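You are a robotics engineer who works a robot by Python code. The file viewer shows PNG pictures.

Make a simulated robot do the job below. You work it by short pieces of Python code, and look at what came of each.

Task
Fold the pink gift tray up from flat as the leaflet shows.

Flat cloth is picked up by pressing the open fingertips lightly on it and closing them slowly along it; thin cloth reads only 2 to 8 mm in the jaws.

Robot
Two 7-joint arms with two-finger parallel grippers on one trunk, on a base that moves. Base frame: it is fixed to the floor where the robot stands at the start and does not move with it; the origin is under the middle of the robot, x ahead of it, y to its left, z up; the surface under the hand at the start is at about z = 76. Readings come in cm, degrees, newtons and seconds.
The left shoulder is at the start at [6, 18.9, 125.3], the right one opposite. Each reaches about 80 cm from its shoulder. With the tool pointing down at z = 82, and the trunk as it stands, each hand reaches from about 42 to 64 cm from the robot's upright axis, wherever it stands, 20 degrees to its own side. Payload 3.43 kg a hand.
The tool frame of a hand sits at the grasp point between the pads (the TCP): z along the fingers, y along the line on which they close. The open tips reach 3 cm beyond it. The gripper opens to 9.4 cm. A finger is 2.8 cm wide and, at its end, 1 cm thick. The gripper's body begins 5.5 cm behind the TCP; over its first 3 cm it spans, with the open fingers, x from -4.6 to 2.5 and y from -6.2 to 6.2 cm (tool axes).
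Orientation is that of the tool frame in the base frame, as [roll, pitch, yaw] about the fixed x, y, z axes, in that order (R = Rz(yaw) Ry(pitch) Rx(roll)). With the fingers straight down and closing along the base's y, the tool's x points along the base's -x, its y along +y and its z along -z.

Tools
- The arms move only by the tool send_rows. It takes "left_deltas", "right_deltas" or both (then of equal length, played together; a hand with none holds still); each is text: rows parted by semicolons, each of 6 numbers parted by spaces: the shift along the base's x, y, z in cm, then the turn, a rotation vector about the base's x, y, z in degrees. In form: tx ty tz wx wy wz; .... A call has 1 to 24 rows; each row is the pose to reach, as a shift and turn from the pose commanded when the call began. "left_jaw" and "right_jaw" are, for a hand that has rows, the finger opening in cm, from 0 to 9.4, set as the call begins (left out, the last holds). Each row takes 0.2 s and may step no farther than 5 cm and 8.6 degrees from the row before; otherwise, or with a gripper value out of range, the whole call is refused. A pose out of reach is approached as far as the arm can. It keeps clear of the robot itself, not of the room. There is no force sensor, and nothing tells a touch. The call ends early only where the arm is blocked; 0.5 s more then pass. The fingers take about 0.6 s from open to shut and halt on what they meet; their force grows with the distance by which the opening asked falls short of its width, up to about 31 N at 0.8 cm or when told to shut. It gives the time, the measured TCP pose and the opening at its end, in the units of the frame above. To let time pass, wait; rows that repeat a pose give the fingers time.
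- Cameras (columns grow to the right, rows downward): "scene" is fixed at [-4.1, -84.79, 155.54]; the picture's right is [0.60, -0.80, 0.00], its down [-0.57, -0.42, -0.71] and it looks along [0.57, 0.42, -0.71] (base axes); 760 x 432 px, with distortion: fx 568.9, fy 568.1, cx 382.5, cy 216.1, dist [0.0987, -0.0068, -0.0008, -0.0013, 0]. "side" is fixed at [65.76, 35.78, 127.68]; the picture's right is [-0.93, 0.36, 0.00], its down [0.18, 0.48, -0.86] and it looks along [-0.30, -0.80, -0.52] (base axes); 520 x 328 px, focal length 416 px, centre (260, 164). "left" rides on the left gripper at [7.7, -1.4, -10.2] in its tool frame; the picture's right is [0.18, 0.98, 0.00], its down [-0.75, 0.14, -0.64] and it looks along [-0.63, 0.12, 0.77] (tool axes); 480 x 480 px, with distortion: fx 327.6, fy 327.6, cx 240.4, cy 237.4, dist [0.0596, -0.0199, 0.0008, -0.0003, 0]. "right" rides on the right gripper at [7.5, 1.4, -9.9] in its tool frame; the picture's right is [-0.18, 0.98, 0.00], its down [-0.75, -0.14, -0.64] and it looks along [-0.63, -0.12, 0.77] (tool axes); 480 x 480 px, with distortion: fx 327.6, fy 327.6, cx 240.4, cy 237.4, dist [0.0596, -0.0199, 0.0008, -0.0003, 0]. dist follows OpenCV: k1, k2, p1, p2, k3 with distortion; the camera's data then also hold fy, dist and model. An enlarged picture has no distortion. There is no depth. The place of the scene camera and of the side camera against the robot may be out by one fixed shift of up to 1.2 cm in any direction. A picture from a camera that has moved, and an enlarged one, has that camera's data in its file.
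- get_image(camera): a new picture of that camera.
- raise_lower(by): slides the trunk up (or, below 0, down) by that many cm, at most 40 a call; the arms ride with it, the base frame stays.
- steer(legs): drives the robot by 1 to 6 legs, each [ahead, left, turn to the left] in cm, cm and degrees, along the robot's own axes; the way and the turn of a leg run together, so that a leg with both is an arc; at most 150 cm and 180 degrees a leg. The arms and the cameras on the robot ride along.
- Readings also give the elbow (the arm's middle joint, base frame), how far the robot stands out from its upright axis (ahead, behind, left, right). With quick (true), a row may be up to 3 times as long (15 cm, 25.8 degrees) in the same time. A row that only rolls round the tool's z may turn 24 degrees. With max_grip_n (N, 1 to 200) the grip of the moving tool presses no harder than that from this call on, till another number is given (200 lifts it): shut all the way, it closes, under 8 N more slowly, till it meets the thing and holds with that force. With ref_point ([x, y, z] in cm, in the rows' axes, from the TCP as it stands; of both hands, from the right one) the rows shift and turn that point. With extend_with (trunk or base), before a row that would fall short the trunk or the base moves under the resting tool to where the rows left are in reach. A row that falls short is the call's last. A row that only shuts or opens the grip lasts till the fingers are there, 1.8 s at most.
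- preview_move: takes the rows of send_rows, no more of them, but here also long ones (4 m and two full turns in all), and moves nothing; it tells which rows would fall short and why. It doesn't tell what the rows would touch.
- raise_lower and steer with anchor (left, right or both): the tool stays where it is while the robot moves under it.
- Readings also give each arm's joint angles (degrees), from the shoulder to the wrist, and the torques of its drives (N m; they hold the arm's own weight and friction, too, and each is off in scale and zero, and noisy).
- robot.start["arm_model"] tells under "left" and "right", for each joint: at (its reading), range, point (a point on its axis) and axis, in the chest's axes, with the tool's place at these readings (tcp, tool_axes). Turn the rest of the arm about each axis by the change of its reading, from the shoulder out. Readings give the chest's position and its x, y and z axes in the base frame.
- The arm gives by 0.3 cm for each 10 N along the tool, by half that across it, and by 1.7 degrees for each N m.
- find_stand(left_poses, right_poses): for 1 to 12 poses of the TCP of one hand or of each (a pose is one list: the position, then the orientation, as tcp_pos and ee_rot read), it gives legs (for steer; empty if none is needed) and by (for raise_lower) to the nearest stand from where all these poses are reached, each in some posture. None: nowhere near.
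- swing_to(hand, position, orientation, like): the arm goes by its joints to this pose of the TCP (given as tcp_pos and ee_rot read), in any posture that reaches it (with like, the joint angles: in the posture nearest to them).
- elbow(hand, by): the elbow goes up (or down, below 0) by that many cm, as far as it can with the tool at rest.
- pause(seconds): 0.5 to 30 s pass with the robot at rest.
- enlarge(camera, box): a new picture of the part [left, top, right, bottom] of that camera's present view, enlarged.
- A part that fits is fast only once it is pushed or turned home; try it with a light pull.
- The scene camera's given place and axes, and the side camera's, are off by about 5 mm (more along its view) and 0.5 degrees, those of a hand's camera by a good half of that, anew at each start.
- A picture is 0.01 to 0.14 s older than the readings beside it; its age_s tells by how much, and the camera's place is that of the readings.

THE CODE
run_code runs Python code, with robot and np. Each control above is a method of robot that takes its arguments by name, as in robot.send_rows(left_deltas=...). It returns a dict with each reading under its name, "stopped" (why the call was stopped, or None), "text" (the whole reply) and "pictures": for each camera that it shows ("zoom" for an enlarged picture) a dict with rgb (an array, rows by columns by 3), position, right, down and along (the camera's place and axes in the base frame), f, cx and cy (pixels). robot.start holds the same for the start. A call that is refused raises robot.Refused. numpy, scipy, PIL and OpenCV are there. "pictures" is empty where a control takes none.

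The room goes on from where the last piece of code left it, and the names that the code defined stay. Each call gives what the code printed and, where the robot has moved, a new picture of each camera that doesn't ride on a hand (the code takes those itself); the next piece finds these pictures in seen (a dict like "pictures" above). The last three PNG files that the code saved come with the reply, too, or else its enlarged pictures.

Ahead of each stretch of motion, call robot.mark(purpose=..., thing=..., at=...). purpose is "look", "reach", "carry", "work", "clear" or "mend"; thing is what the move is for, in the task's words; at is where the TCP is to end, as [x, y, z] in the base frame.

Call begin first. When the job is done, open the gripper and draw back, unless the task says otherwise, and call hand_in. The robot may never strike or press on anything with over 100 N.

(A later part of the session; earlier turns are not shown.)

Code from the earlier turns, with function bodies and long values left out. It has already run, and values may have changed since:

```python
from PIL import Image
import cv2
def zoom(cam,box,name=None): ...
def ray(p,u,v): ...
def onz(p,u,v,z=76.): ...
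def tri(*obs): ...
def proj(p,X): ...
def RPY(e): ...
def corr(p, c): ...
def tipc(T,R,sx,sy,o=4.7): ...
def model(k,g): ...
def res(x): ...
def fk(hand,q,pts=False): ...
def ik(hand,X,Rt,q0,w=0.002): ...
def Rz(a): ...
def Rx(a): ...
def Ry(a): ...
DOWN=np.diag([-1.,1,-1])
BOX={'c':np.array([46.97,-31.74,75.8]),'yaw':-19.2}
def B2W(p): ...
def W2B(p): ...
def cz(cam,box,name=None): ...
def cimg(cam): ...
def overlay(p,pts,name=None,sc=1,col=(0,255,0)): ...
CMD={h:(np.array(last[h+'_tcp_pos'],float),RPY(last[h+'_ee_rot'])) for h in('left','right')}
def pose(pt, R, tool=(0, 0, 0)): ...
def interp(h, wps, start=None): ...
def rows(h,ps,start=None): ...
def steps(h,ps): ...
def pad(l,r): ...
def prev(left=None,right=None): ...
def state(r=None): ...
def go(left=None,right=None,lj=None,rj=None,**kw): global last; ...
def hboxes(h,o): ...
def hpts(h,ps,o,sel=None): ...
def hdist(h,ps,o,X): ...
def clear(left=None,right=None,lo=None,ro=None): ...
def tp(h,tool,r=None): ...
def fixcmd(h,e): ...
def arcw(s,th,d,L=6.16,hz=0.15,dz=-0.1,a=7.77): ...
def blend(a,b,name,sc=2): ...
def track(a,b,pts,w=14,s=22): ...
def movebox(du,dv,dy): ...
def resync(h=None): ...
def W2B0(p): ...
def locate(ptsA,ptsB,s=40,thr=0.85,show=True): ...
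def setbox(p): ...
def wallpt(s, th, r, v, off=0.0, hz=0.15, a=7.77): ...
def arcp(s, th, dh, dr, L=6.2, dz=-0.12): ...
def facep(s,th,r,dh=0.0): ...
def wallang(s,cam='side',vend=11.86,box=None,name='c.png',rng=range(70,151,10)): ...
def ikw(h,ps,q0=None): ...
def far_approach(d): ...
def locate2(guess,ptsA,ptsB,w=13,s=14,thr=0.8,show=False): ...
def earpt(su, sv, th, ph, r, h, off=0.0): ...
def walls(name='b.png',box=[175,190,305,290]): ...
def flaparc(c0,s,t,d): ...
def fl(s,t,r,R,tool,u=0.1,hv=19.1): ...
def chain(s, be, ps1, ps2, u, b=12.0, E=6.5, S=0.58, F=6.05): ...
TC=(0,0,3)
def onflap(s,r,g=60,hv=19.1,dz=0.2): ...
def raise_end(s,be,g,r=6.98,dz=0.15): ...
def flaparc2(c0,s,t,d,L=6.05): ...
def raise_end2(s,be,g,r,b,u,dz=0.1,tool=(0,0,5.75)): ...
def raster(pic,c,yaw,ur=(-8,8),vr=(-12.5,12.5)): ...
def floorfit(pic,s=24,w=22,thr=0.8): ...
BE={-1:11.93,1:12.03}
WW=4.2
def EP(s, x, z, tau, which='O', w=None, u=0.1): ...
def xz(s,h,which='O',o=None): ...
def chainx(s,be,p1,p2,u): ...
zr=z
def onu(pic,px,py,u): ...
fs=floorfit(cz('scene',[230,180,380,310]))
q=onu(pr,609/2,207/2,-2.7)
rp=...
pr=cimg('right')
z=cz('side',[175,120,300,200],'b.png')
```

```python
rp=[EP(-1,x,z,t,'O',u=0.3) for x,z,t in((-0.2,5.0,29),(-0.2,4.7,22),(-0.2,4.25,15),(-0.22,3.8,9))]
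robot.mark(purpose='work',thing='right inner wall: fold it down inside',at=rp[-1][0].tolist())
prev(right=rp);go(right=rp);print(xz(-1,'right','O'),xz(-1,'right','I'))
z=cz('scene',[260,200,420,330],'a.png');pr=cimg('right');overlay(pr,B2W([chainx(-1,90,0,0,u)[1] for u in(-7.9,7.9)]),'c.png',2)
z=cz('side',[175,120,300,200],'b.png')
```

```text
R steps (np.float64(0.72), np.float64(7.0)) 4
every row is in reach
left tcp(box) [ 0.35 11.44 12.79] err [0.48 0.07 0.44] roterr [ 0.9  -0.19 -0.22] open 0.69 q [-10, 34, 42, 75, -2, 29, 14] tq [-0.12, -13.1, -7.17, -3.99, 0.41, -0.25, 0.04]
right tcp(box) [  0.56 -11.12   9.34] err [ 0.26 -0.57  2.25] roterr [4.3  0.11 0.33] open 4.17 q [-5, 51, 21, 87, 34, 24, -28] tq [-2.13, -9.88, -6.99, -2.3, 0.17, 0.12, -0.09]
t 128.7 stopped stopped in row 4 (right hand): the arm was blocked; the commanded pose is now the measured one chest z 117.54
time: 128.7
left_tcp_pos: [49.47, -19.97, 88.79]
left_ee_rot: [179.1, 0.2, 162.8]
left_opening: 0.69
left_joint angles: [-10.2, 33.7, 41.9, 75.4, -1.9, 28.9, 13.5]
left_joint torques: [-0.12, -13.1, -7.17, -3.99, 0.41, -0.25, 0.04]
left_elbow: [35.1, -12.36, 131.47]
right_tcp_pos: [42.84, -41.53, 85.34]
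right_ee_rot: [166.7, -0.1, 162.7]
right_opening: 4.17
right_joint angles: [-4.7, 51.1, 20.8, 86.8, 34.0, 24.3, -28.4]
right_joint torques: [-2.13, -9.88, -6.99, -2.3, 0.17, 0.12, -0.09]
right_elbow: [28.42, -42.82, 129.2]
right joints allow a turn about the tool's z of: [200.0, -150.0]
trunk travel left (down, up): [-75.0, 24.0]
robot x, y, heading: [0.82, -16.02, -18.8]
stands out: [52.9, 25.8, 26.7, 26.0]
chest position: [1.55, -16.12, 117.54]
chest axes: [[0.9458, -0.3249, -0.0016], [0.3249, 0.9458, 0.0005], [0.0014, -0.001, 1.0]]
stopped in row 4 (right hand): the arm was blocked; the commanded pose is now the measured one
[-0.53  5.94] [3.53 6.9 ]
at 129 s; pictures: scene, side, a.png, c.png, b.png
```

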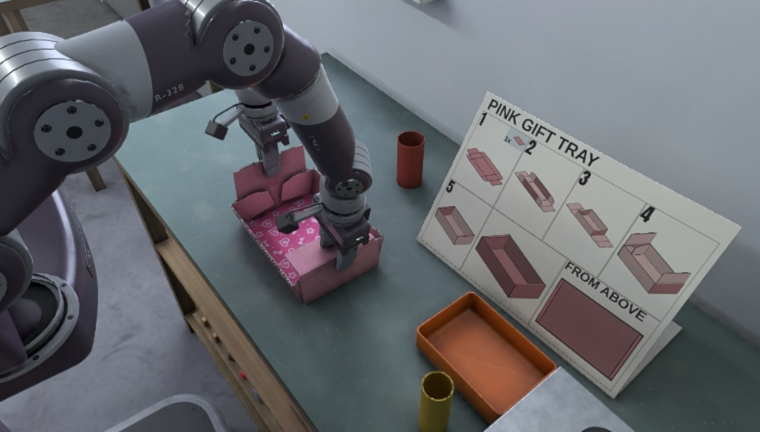

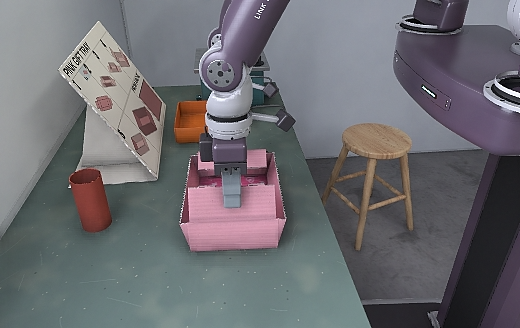

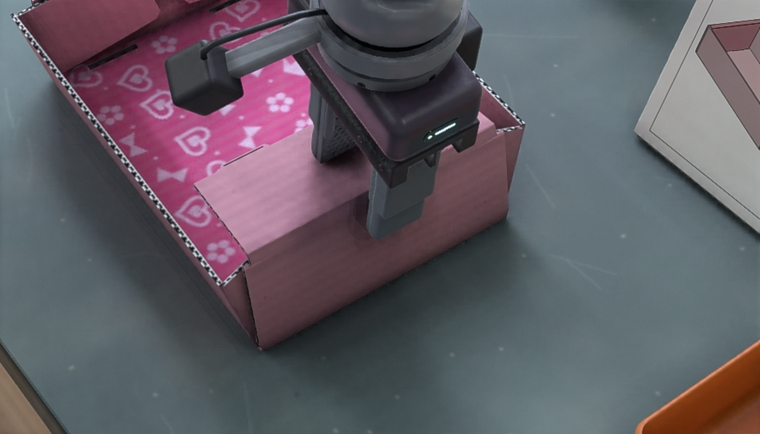

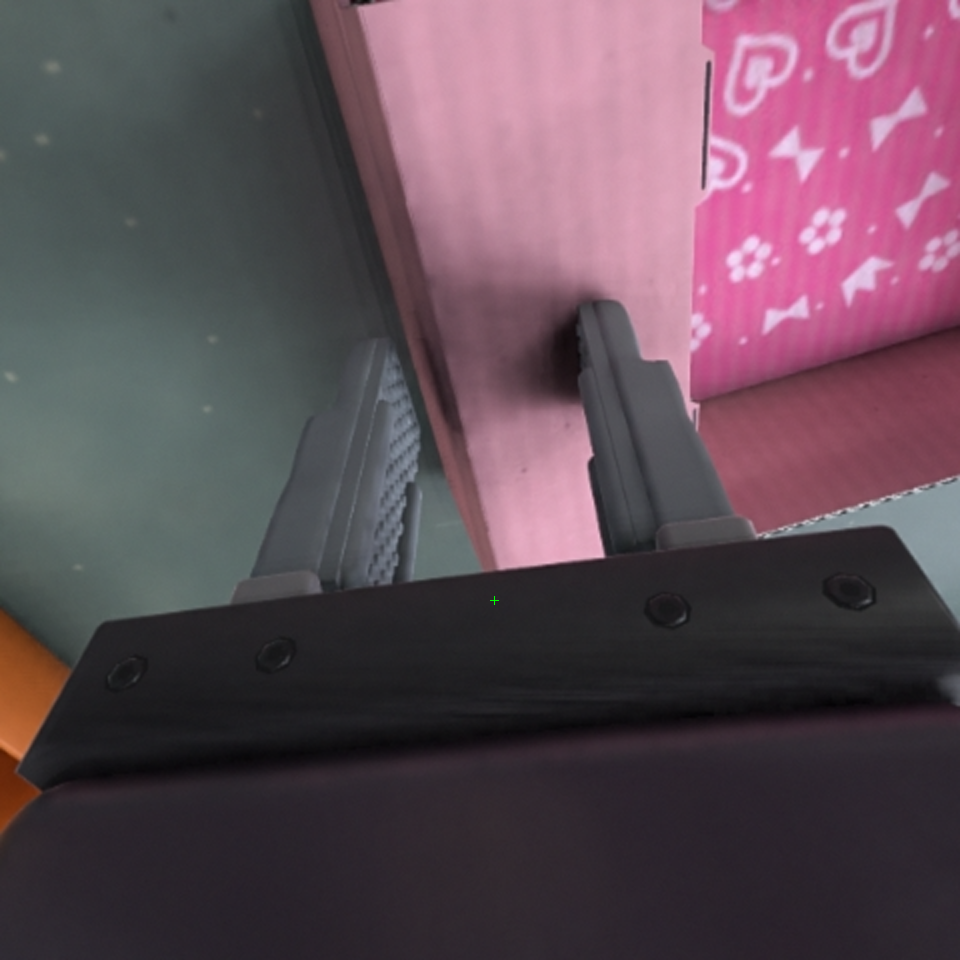

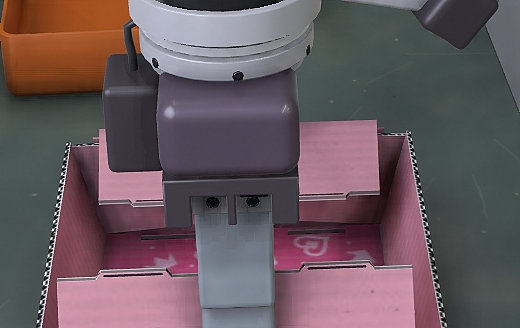

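```python
resync()
fs=floorfit(cz('scene',[230,180,380,310]));fr=floorfit(cimg('right'))
movebox(*(fs+[-0.02,0.05,-0.09]));state();print(xz(-1,'right','O'),xz(-1,'right','I'))
za=cz('scene',[285,250,335,305],'a.png');zb=cz('side',[185,140,290,195],'b.png')
z=cz('side',[170,170,310,270]);overlay(z,B2W([wallpt(s,t,6.19,11.65,0) for t in range(70,91,5) for s in(-1,1)]),'c.png',2);
```

```text
shift [ 0.44 -0.17  0.05] n 20 med 0.008 at [-2.48  3.96]
shift [ 0.24 -0.39 -0.33] n 29 med 0.044 at [1.32 2.32]
left tcp(box) [-0.08 11.56 12.79] err [0. 0. 0.] roterr [0. 0. 0.] open 0.69 q [-10, 34, 42, 75, -2, 29, 14] tq [-0.12, -13.1, -7.17, -3.99, 0.41, -0.25, 0.04]
right tcp(box) [  0.15 -10.99   9.34] err [0. 0. 0.] roterr [0. 0. 0.] open 4.17 q [-5, 51, 21, 87, 34, 24, -28] tq [-2.13, -9.88, -6.99, -2.3, 0.17, 0.12, -0.09]
t 128.7 stopped stopped in row 4 (right hand): the arm was blocked; the commanded pose is now the measured one chest z 117.54
[-0.4   5.94] [3.66 6.9 ]
at 129 s; pictures: a.png, b.png, c.png
```

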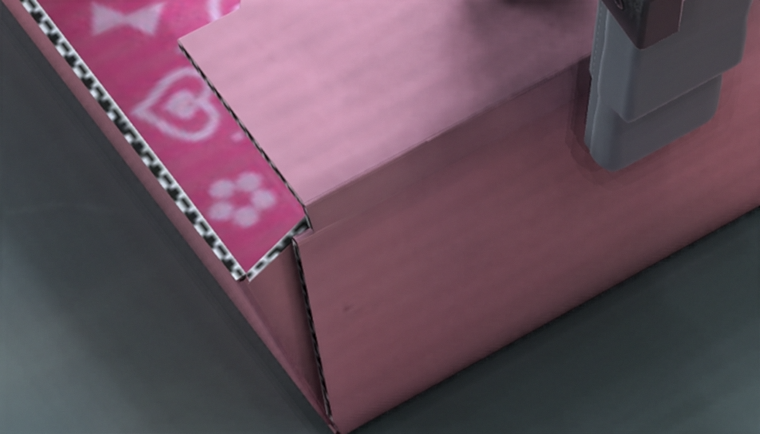

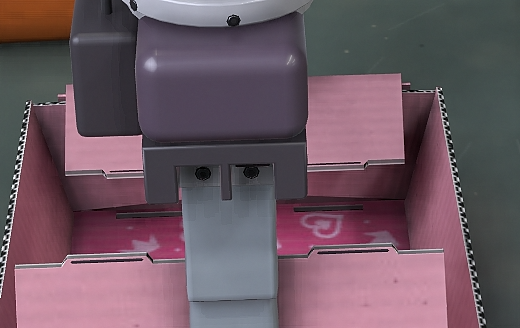

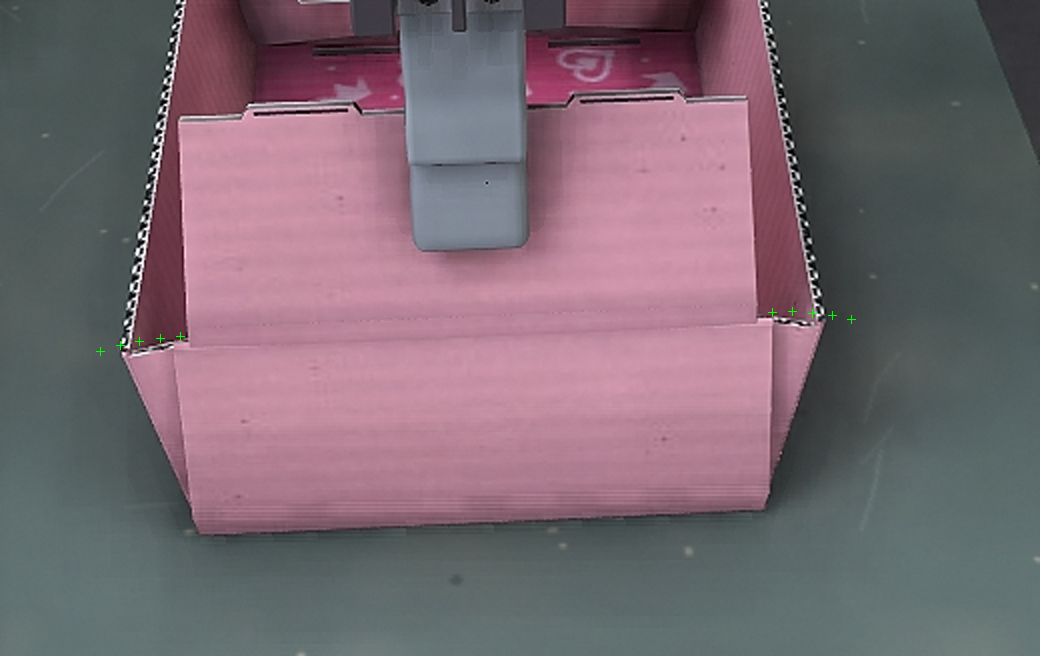

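```python
r0=CMD['right'];rp=[(r0[0]+[0,0,-0.3],r0[1])]*2
l0=CMD['left'];print(xz(1,'left','C'))
robot.mark(purpose='mend',thing='long walls: stand them upright by their left ears so that the inner wall clears the ears',at=B2W([0.1,12.4,12.3]).tolist())
go(right=rp)
def LP(x,z,yaw,u=0.1): return pose([u,BE[1]-x,z],Rz(yaw)@DOWN,TC)
lp=interp('left',[(1,LP(0.3,10.2,0,0)),(3,LP(-0.2,13.4,-14)),(5,LP(-0.3,14.0,-31)),(8,LP(-0.4,12.2,-56)),(12,LP(-0.4,9.2,-90))])
print(clear(lp,None,4.2,4.2));prev(lp)
go(lp,lj=4.2,max_grip_n=200)
fs=floorfit(cz('scene',[230,180,380,310]));fl_=floorfit(cimg('left'))
pl=cimg('left');overlay(pl,B2W([earpt(s,1,77,f,4.63,5.68) for f in(70,80,90) for s in(-1,1)]),'c.png',2)
za=cz('scene',[210,150,350,260]);overlay(za,B2W([earpt(s,1,77,f,4.63,5.68) for f in(70,80,90) for s in(-1,1)]),'a.png',2);zb=cz('side',[170,180,310,290],'b.png')
```

```text
[0.42 9.79]
left tcp(box) [-0.09 11.57 12.79] err [-0.    0.01  0.  ] roterr [0. 0. 0.] open 0.69 q [-10, 34, 42, 75, -2, 29, 14] tq [-1.84, -13.22, -6.41, -2.27, 0.5, 0.08, 0.09]
right tcp(box) [  0.14 -10.97   9.32] err [-0.01  0.03  0.28] roterr [-0.2 -0.  -0.1] open 4.16 q [-5, 51, 21, 87, 34, 24, -28] tq [-1.5, -8.67, -5.39, -1.17, 0.06, 0.07, -0.09]
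t 129.5 stopped None chest z 117.64
[12.08 12.22 12.41 12.24 12.15 12.08 12.07 12.21 12.55 13.09 13.77 14.15]
L steps (np.float64(1.65), np.float64(8.5)) 12
every row is in reach
left tcp(box) [-0.18 12.43 12.23] err [-0.28  0.    0.03] roterr [ 0.    0.2  -0.33] open 4.18 q [-8, 35, 42, 75, 0, 28, -81] tq [0.19, -14.91, -7.28, -3.42, 0.0, -0.09, 0.05]
right tcp(box) [  0.1  -11.03   9.13] err [-0.04 -0.03  0.09] roterr [-0.2 -0.1 -0.1] open 4.17 q [-5, 51, 21, 87, 34, 24, -28] tq [-1.53, -8.33, -5.41, -1.2, 0.0, 0.07, -0.06]
t 132.5 stopped None chest z 117.63
shift [ 0.01 -0.05  0.03] n 22 med 0.007 at [-2.61  4.14]
shift [-0.01  0.27 -0.24] n 36 med 0.009 at [1.81 2.49]
at 133 s; pictures: scene, side, c.png, a.png, b.png
```

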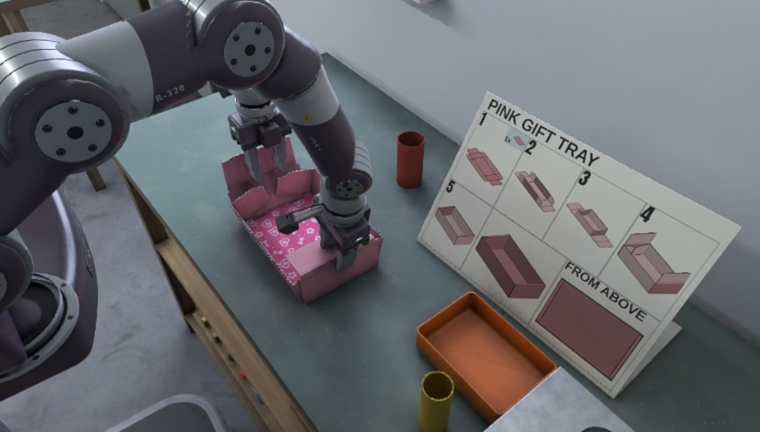

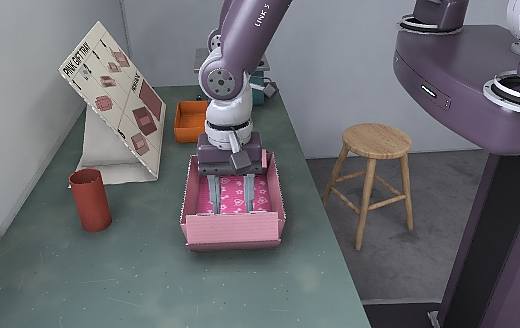

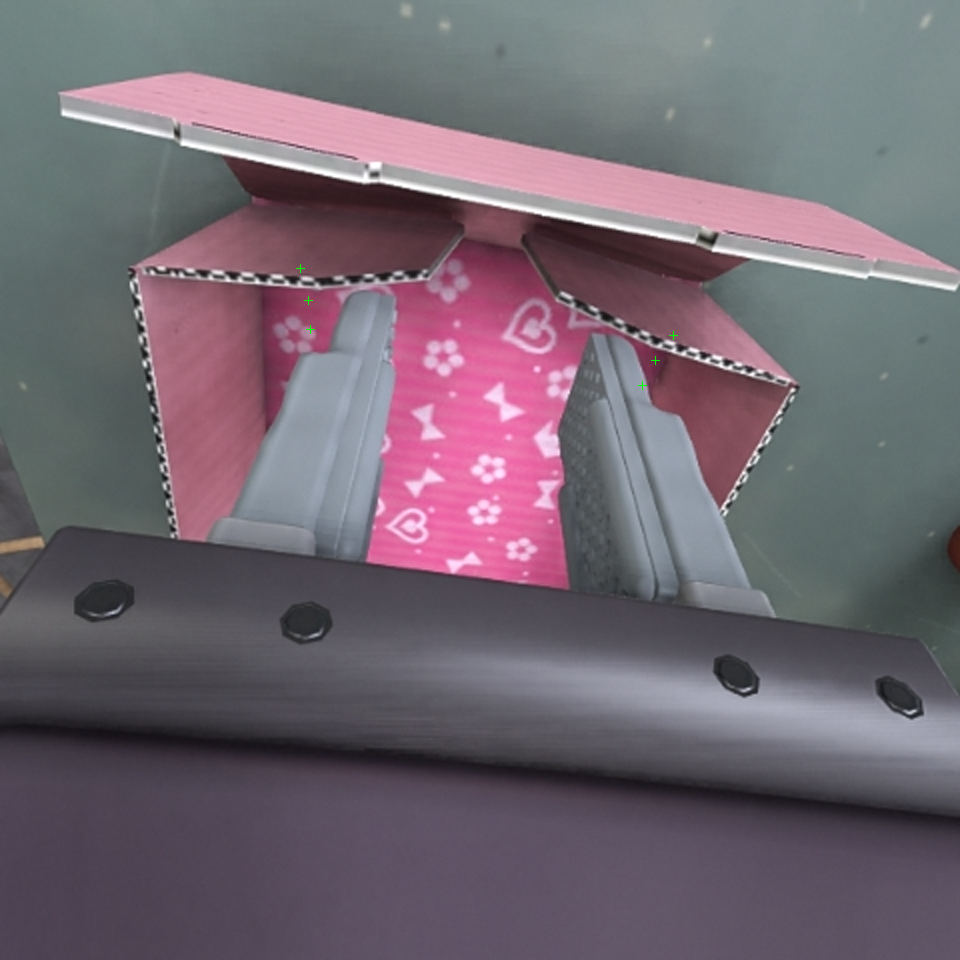

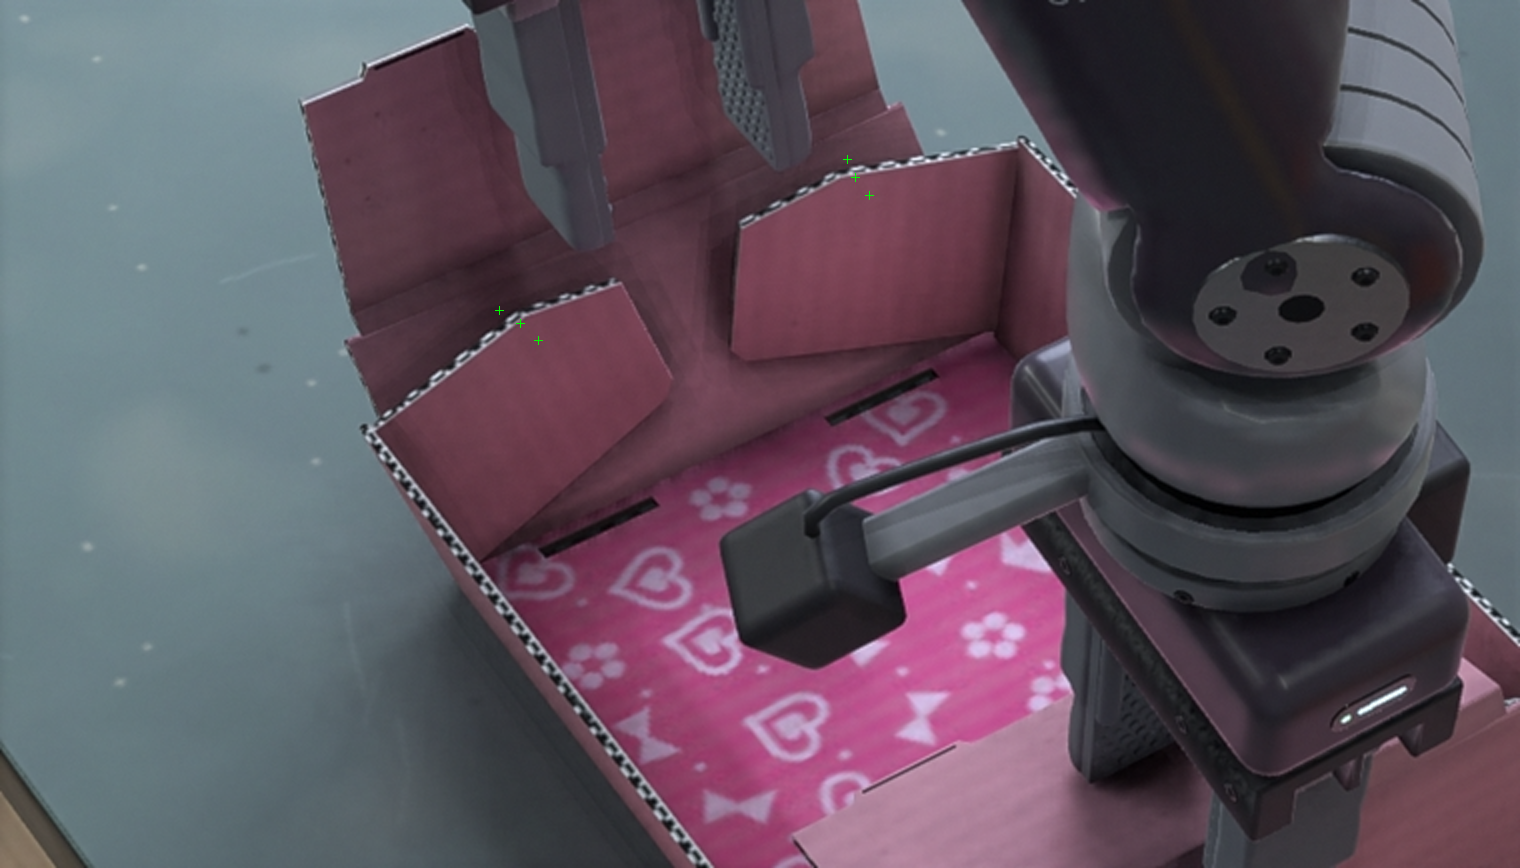

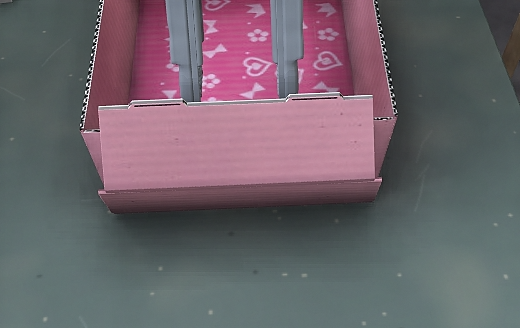

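```python
import inspect
state()
p1=cz('scene',[200,130,420,330],'a.png')
p2=cz('side',[150,110,350,290],'b.png')
p3=cimg('left')
```

```text
left tcp(box) [-0.18 12.43 12.23] err [-0.28  0.    0.03] roterr [ 0.    0.2  -0.33] open 4.18 q [-8, 35, 42, 75, 0, 28, -81] tq [0.19, -14.91, -7.28, -3.42, 0.0, -0.09, 0.05]
right tcp(box) [  0.1  -11.03   9.13] err [-0.04 -0.03  0.09] roterr [-0.2 -0.1 -0.1] open 4.17 q [-5, 51, 21, 87, 34, 24, -28] tq [-1.53, -8.33, -5.41, -1.2, 0.0, 0.07, -0.06]
t 132.5 stopped None chest z 117.63
at 133 s; pictures: a.png, b.png
```

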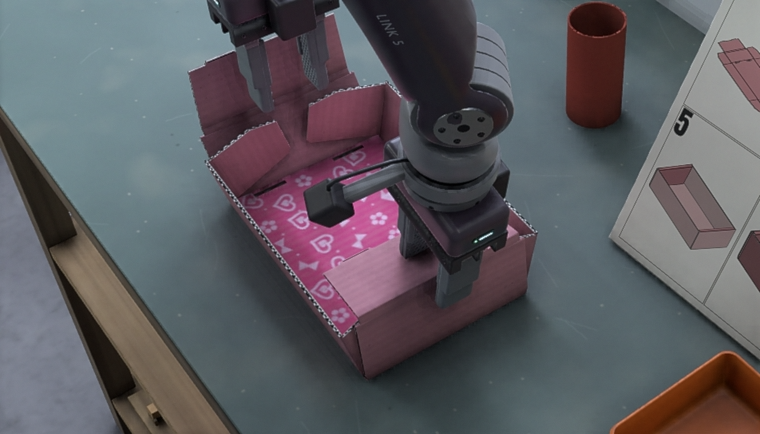

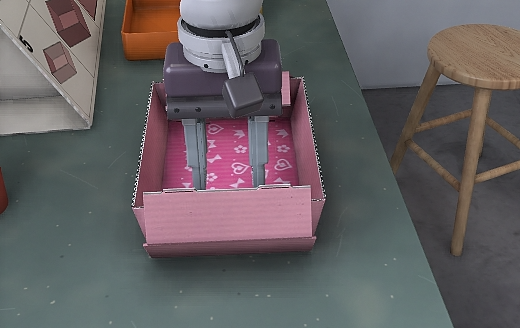

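```python
pl=cimg('left')
pts=[]
for su,th in[(-1,78),(1,76)]:
    for r,h in[(0,6.0),(4.63,5.68),(7.15,4.45),(7.15,0.5)]:
        q=earpt(su,1,th,77,r,h);pts.append(B2W(q));print(su,r,q)
overlay(pl,np.array(pts),'a.png',2)
ps=cz('scene',[240,150,340,220])
overlay(ps,np.array(pts),'b.png',1)
pd=cz('side',[180,170,300,260])
overlay(pd,np.array(pts),'c.png',1)
```

```text
-1 0 [-9.02 11.65  6.02]
-1 4.63 [-4.54 12.69  6.64]
-1 7.15 [-1.88 13.26  5.95]
-1 7.15 [-1.06 13.26  2.09]
1 0 [ 9.22 11.65  5.97]
1 4.63 [ 4.77 12.69  6.75]
1 7.15 [ 2.09 13.26  6.15]
1 7.15 [ 1.13 13.26  2.32]
at 133 s; pictures: a.png, b.png, c.png
```

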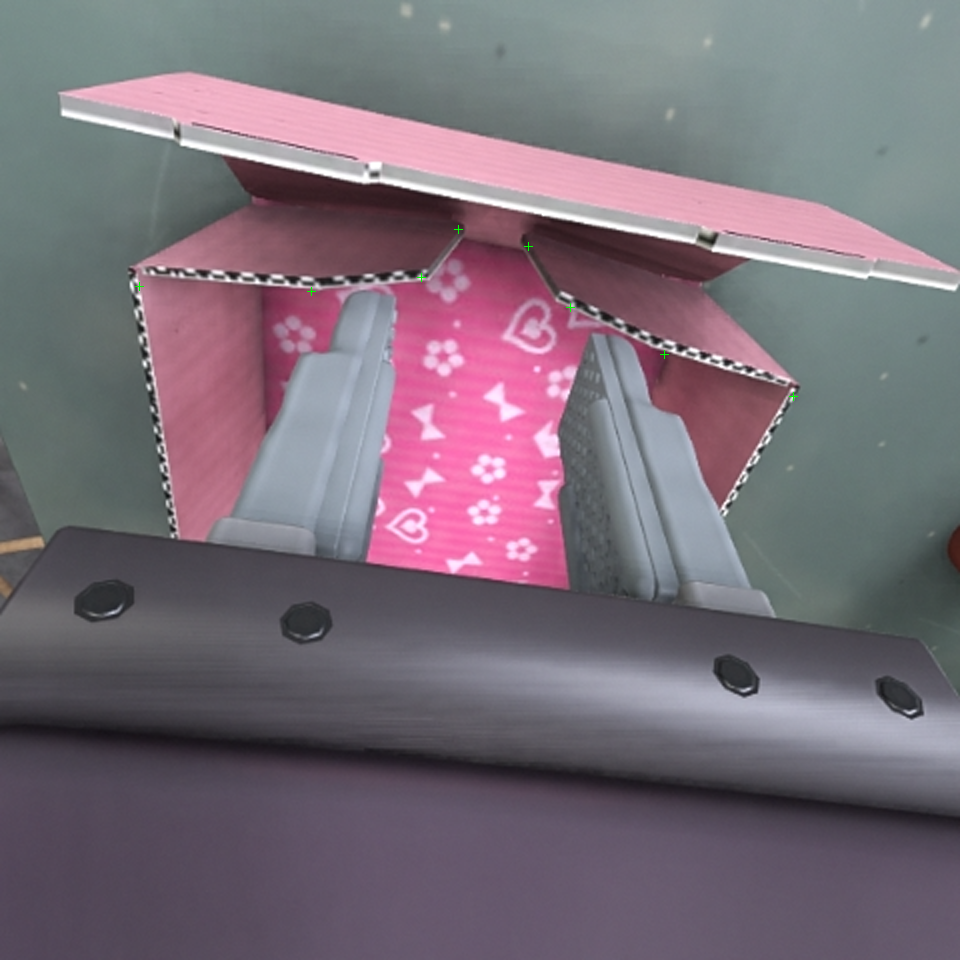

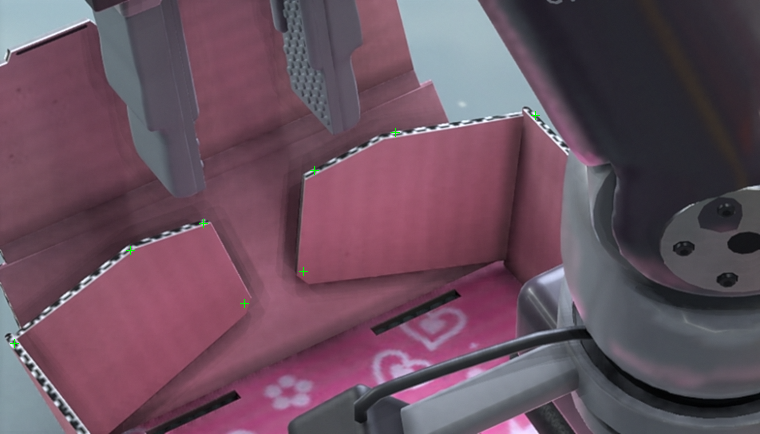

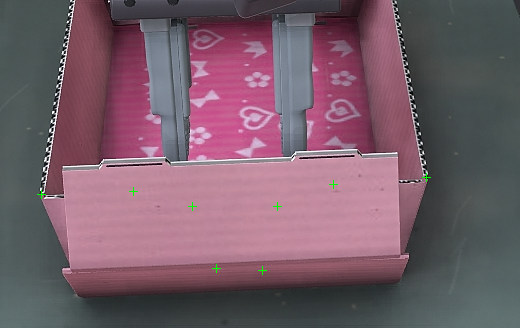

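```python
tgt=LP(-0.65,6.1,-90,u=0.3)
L=interp('left',[(3,LP(-0.6,7.6,-90,u=0.3)),(6,tgt)])
print(clear(L,None,8.6,None).min())
robot.mark(purpose='reach',thing='left ears of the gift tray',at=[float(v) for v in tgt[0]])
go(L,None,lj=8.6)
pl=cimg('left');Image.fromarray(cv2.resize(pl['rgb'],None,fx=2,fy=2,interpolation=cv2.INTER_CUBIC)).save('a.png')
ps=cz('scene',[230,140,350,230],'b.png')
pd=cz('side',[170,130,310,280],'c.png')
print(tp('left',(0,4.3,3)),tp('left',(0,-4.3,3)))
```

```text
14.17841743164361
left tcp(box) [ 0.21 12.74  9.75] err [-0.09  0.06  0.65] roterr [ 0.1  -0.2  -0.03] open 8.55 q [-8, 40, 42, 72, 0, 26, -80] tq [-1.24, -7.0, -1.86, -1.14, 0.16, -0.38, -0.02]
right tcp(box) [  0.08 -11.02   9.08] err [-0.06 -0.03  0.04] roterr [-0.4 -0.3 -0.4] open 4.16 q [-5, 52, 21, 86, 34, 24, -28] tq [-1.35, -9.17, -5.19, -0.38, -0.1, 0.5, -0.13]
t 134.2 stopped None chest z 117.68
[ 4.52 12.74  6.77] [-4.08 12.74  6.74]
at 134 s; pictures: scene, side, a.png, b.png, c.png
```

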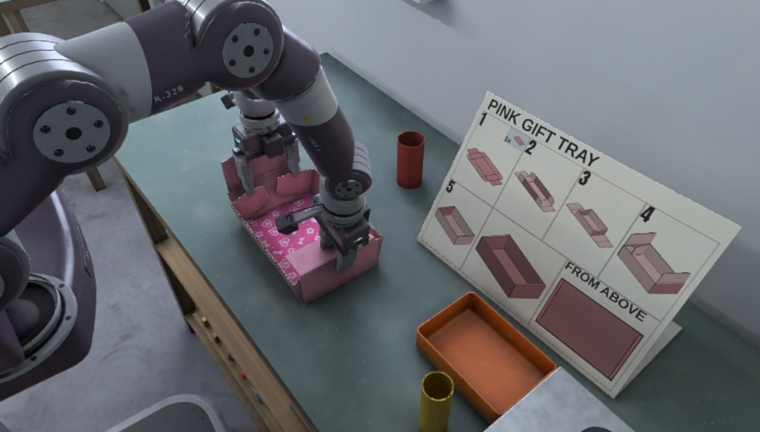

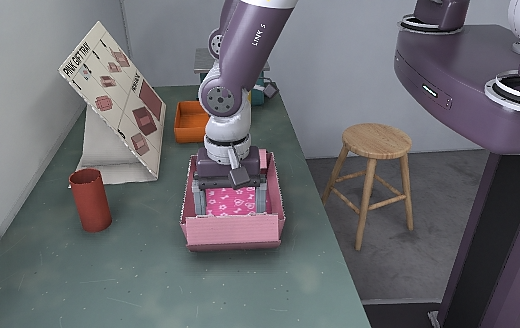

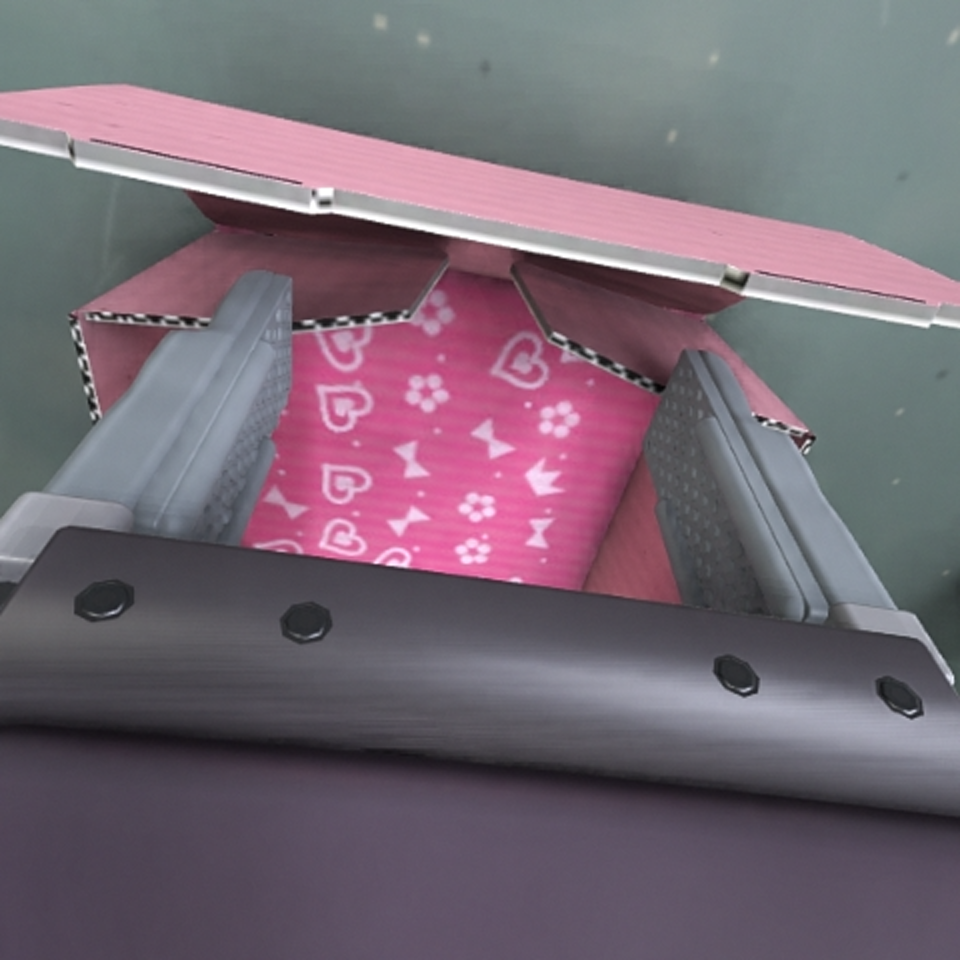

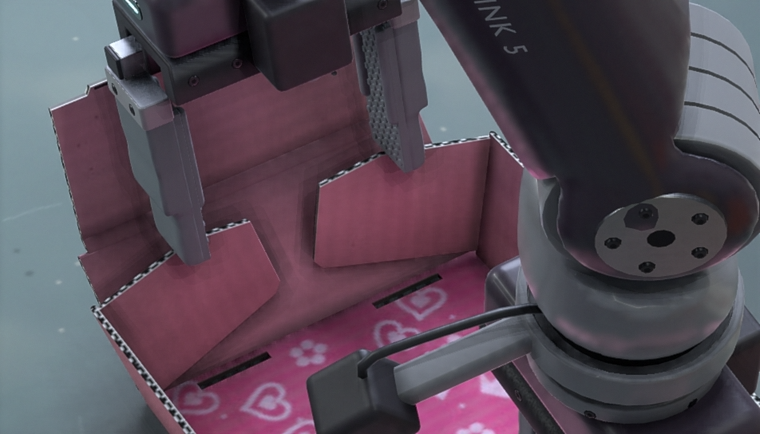

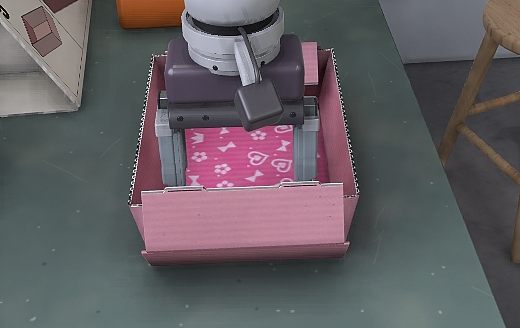

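```python
t1=LP(-0.3,5.7,-90,u=0.25)
t2=LP(0.05,5.45,-90,u=0.2)
robot.mark(purpose='work',thing='long walls of the gift tray, drawn upright by their ears',at=[float(v) for v in t2[0]])
go(interp('left',[(2,t1)]),None,lj=7.3)
z1=tp('left',TC)[2];print('z',z1)
if 6.25<z1<6.6:
    go(interp('left',[(2,t2)]),None,lj=6.1)
    print('z',tp('left',TC)[2])
pl=cimg('left');Image.fromarray(cv2.resize(pl['rgb'],None,fx=2,fy=2,interpolation=cv2.INTER_CUBIC)).save('a.png')
ps=cz('scene',[210,150,410,310],'b.png')
pd=cz('side',[170,130,310,280],'c.png')
```

```text
left tcp(box) [ 0.2  12.34  9.44] err [-0.05  0.01  0.74] roterr [ 0.2  -0.1  -0.13] open 7.15 q [-9, 40, 42, 72, -1, 26, -79] tq [-1.18, -5.8, -1.79, -0.85, 0.26, -0.41, 0.11]
right tcp(box) [ -0.02 -10.91   8.96] err [-0.16  0.08 -0.08] roterr [-0.4 -0.  -0.2] open 4.16 q [-5, 52, 21, 86, 33, 24, -27] tq [-1.02, -11.21, -7.6, -2.15, -0.02, 0.12, -0.04]
t 134.9 stopped None chest z 117.67
z 6.440022846258927
left tcp(box) [ 0.21 11.95  9.17] err [ 0.01 -0.03  0.72] roterr [ 0.1  -0.1  -0.03] open 5.94 q [-9, 41, 42, 72, 0, 26, -80] tq [-1.5, -7.76, -2.6, -1.32, 0.29, -0.5, -0.03]
right tcp(box) [ -0.01 -10.91   8.95] err [-0.15  0.09 -0.09] roterr [-0.6 -0.1 -0.3] open 4.16 q [-5, 52, 20, 86, 33, 24, -27] tq [-1.08, -11.49, -7.25, -2.03, 0.05, 0.22, -0.08]
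t 135.7 stopped None chest z 117.66
z 6.170009138513322
at 136 s; pictures: scene, side, a.png, b.png, c.png
```

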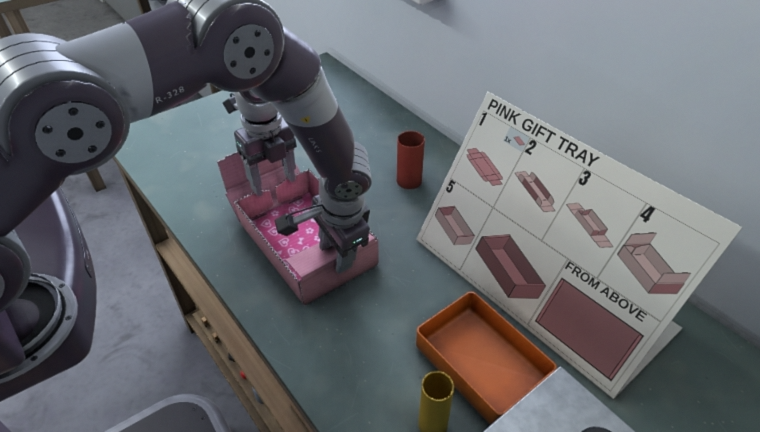

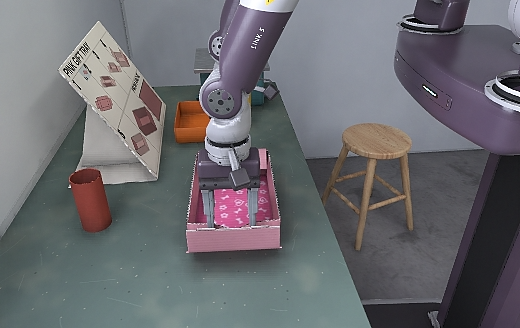

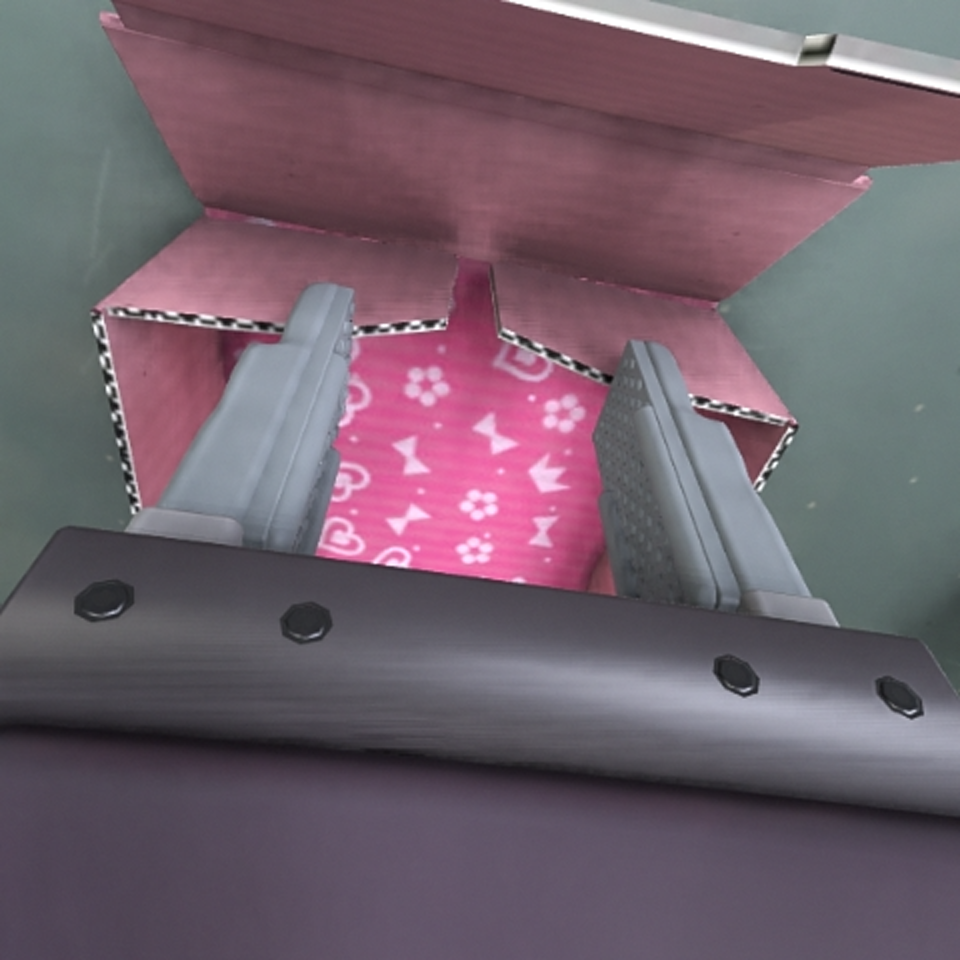

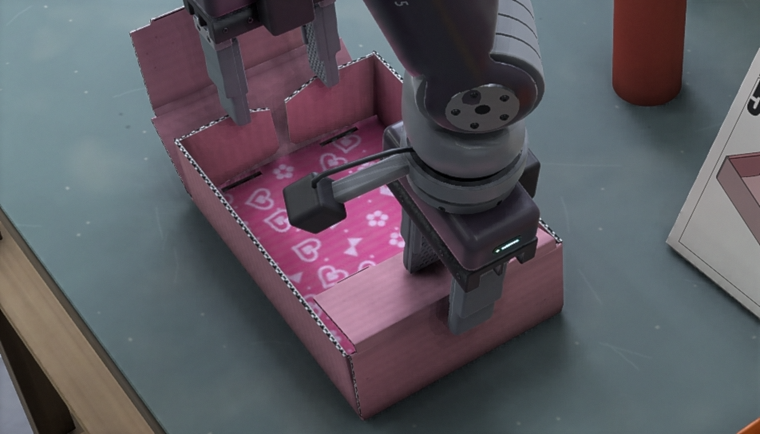

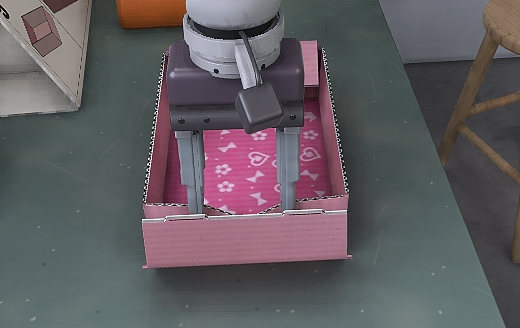

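```python
pts=[]
for su in(-1,1):
    for v in(-11.65,-6,0,6,11.65):
        pts.append(B2W(wallpt(su,88,6.19,v)))
pts=np.array(pts)
ps=cz('scene',[230,170,390,310]);overlay(ps,pts,'a.png',1)
pd=cz('side',[175,135,295,235]);overlay(pd,pts,'b.png',1)
pr=cimg('right');overlay(pr,pts,'c.png',2)
print(xz(-1,'right','O'),xz(-1,'right','I'))
print(floorfit(cz('scene',[230,180,380,310])))
```

```text
[-0.35  5.57] [3.71 6.48]
shift [-0.05  0.02  0.15] n 15 med 0.007 at [-1.78  3.5 ]
[-0.05  0.02  0.15]
at 136 s; pictures: a.png, b.png, c.png
```

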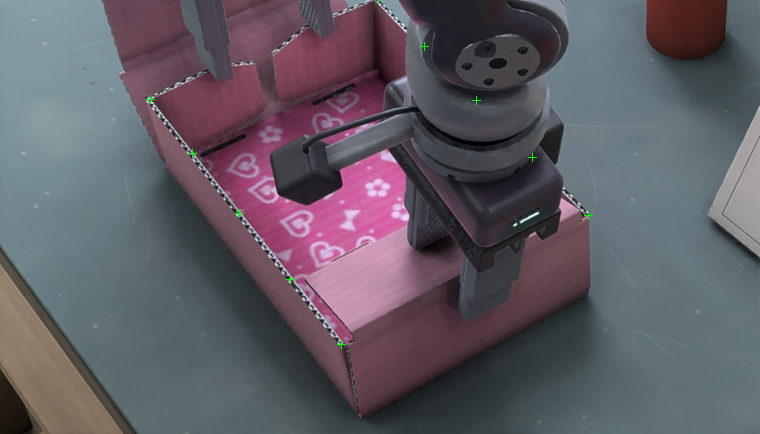

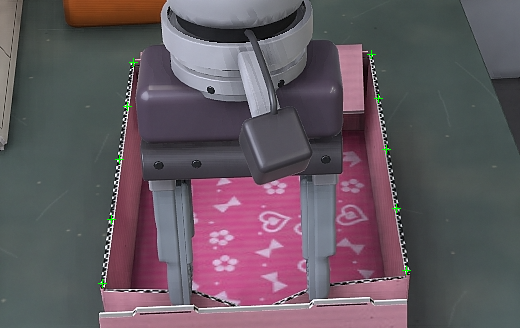

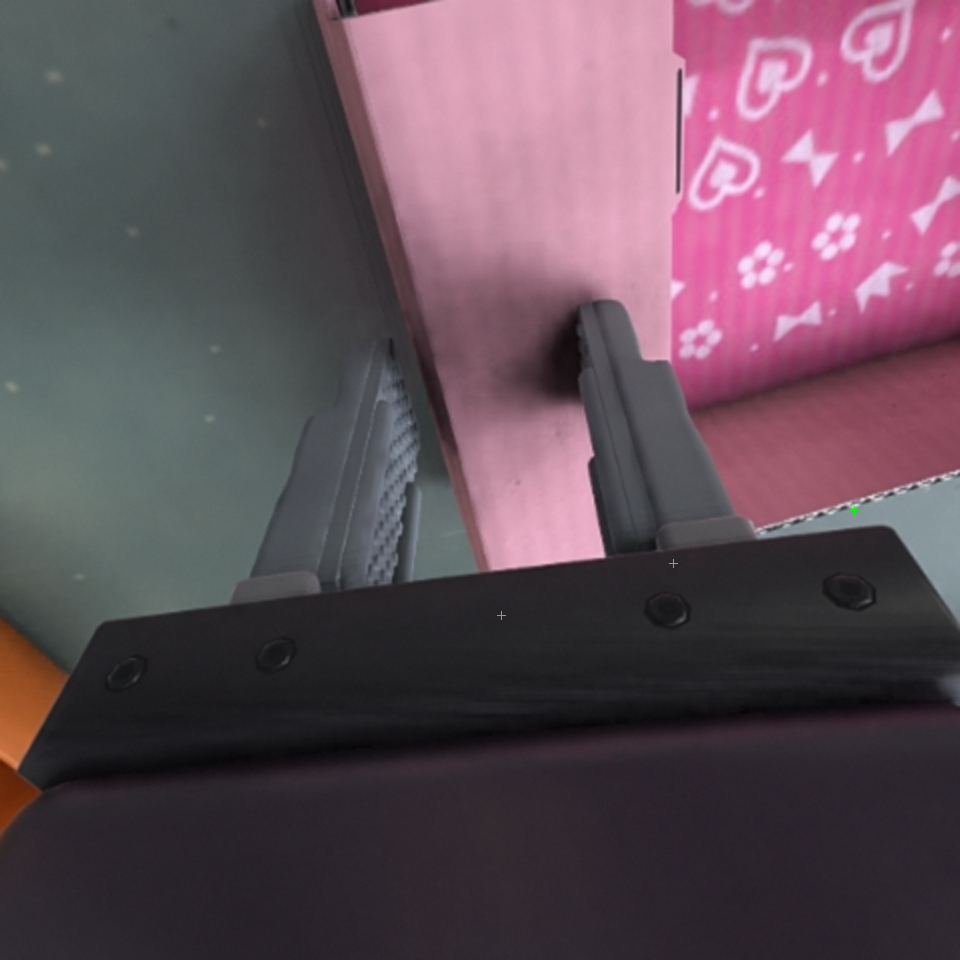

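```python
WW=3.7
tg=EP(-1,-0.33,3.2,0,'O',u=0.05)
Rr=interp('right',[(3,EP(-1,-0.3,4.6,11,'O',u=0.1)),(6,EP(-1,-0.3,3.7,5,'O',u=0.05)),(8,tg)])
print(clear(None,Rr,None,3.7).min())
robot.mark(purpose='work',thing='right inner wall of the gift tray',at=[float(v) for v in tg[0]])
r=go(None,Rr,rj=3.7)
print(xz(-1,'right','O'),xz(-1,'right','I'))
ps=cz('scene',[260,200,420,330],'a.png')
pd=cz('side',[185,130,290,200],'b.png')
pr=cimg('right');Image.fromarray(cv2.resize(pr['rgb'],None,fx=2,fy=2,interpolation=cv2.INTER_CUBIC)).save('c.png')
```

```text
11.39
left tcp(box) [ 0.21 11.91  9.16] err [ 0.01 -0.07  0.71] roterr [-0.   -0.1  -0.13] open 5.94 q [-9, 40, 42, 72, 0, 26, -80] tq [0.02, -7.01, -2.47, -1.79, 0.12, -0.5, 0.02]
right tcp(box) [ -0.14 -10.36   5.92] err [-0.19  0.05 -0.28] roterr [-0.7  -0.2   0.07] open 3.68 q [-12, 59, 15, 86, -2, 19, 13] tq [-1.07, -12.12, -7.1, -2.11, -0.03, 0.08, -0.06]
t 137.7 stopped None chest z 117.66
[-0.31  2.94] [3.37 2.9 ]
at 138 s; pictures: scene, side, a.png, b.png, c.png
```

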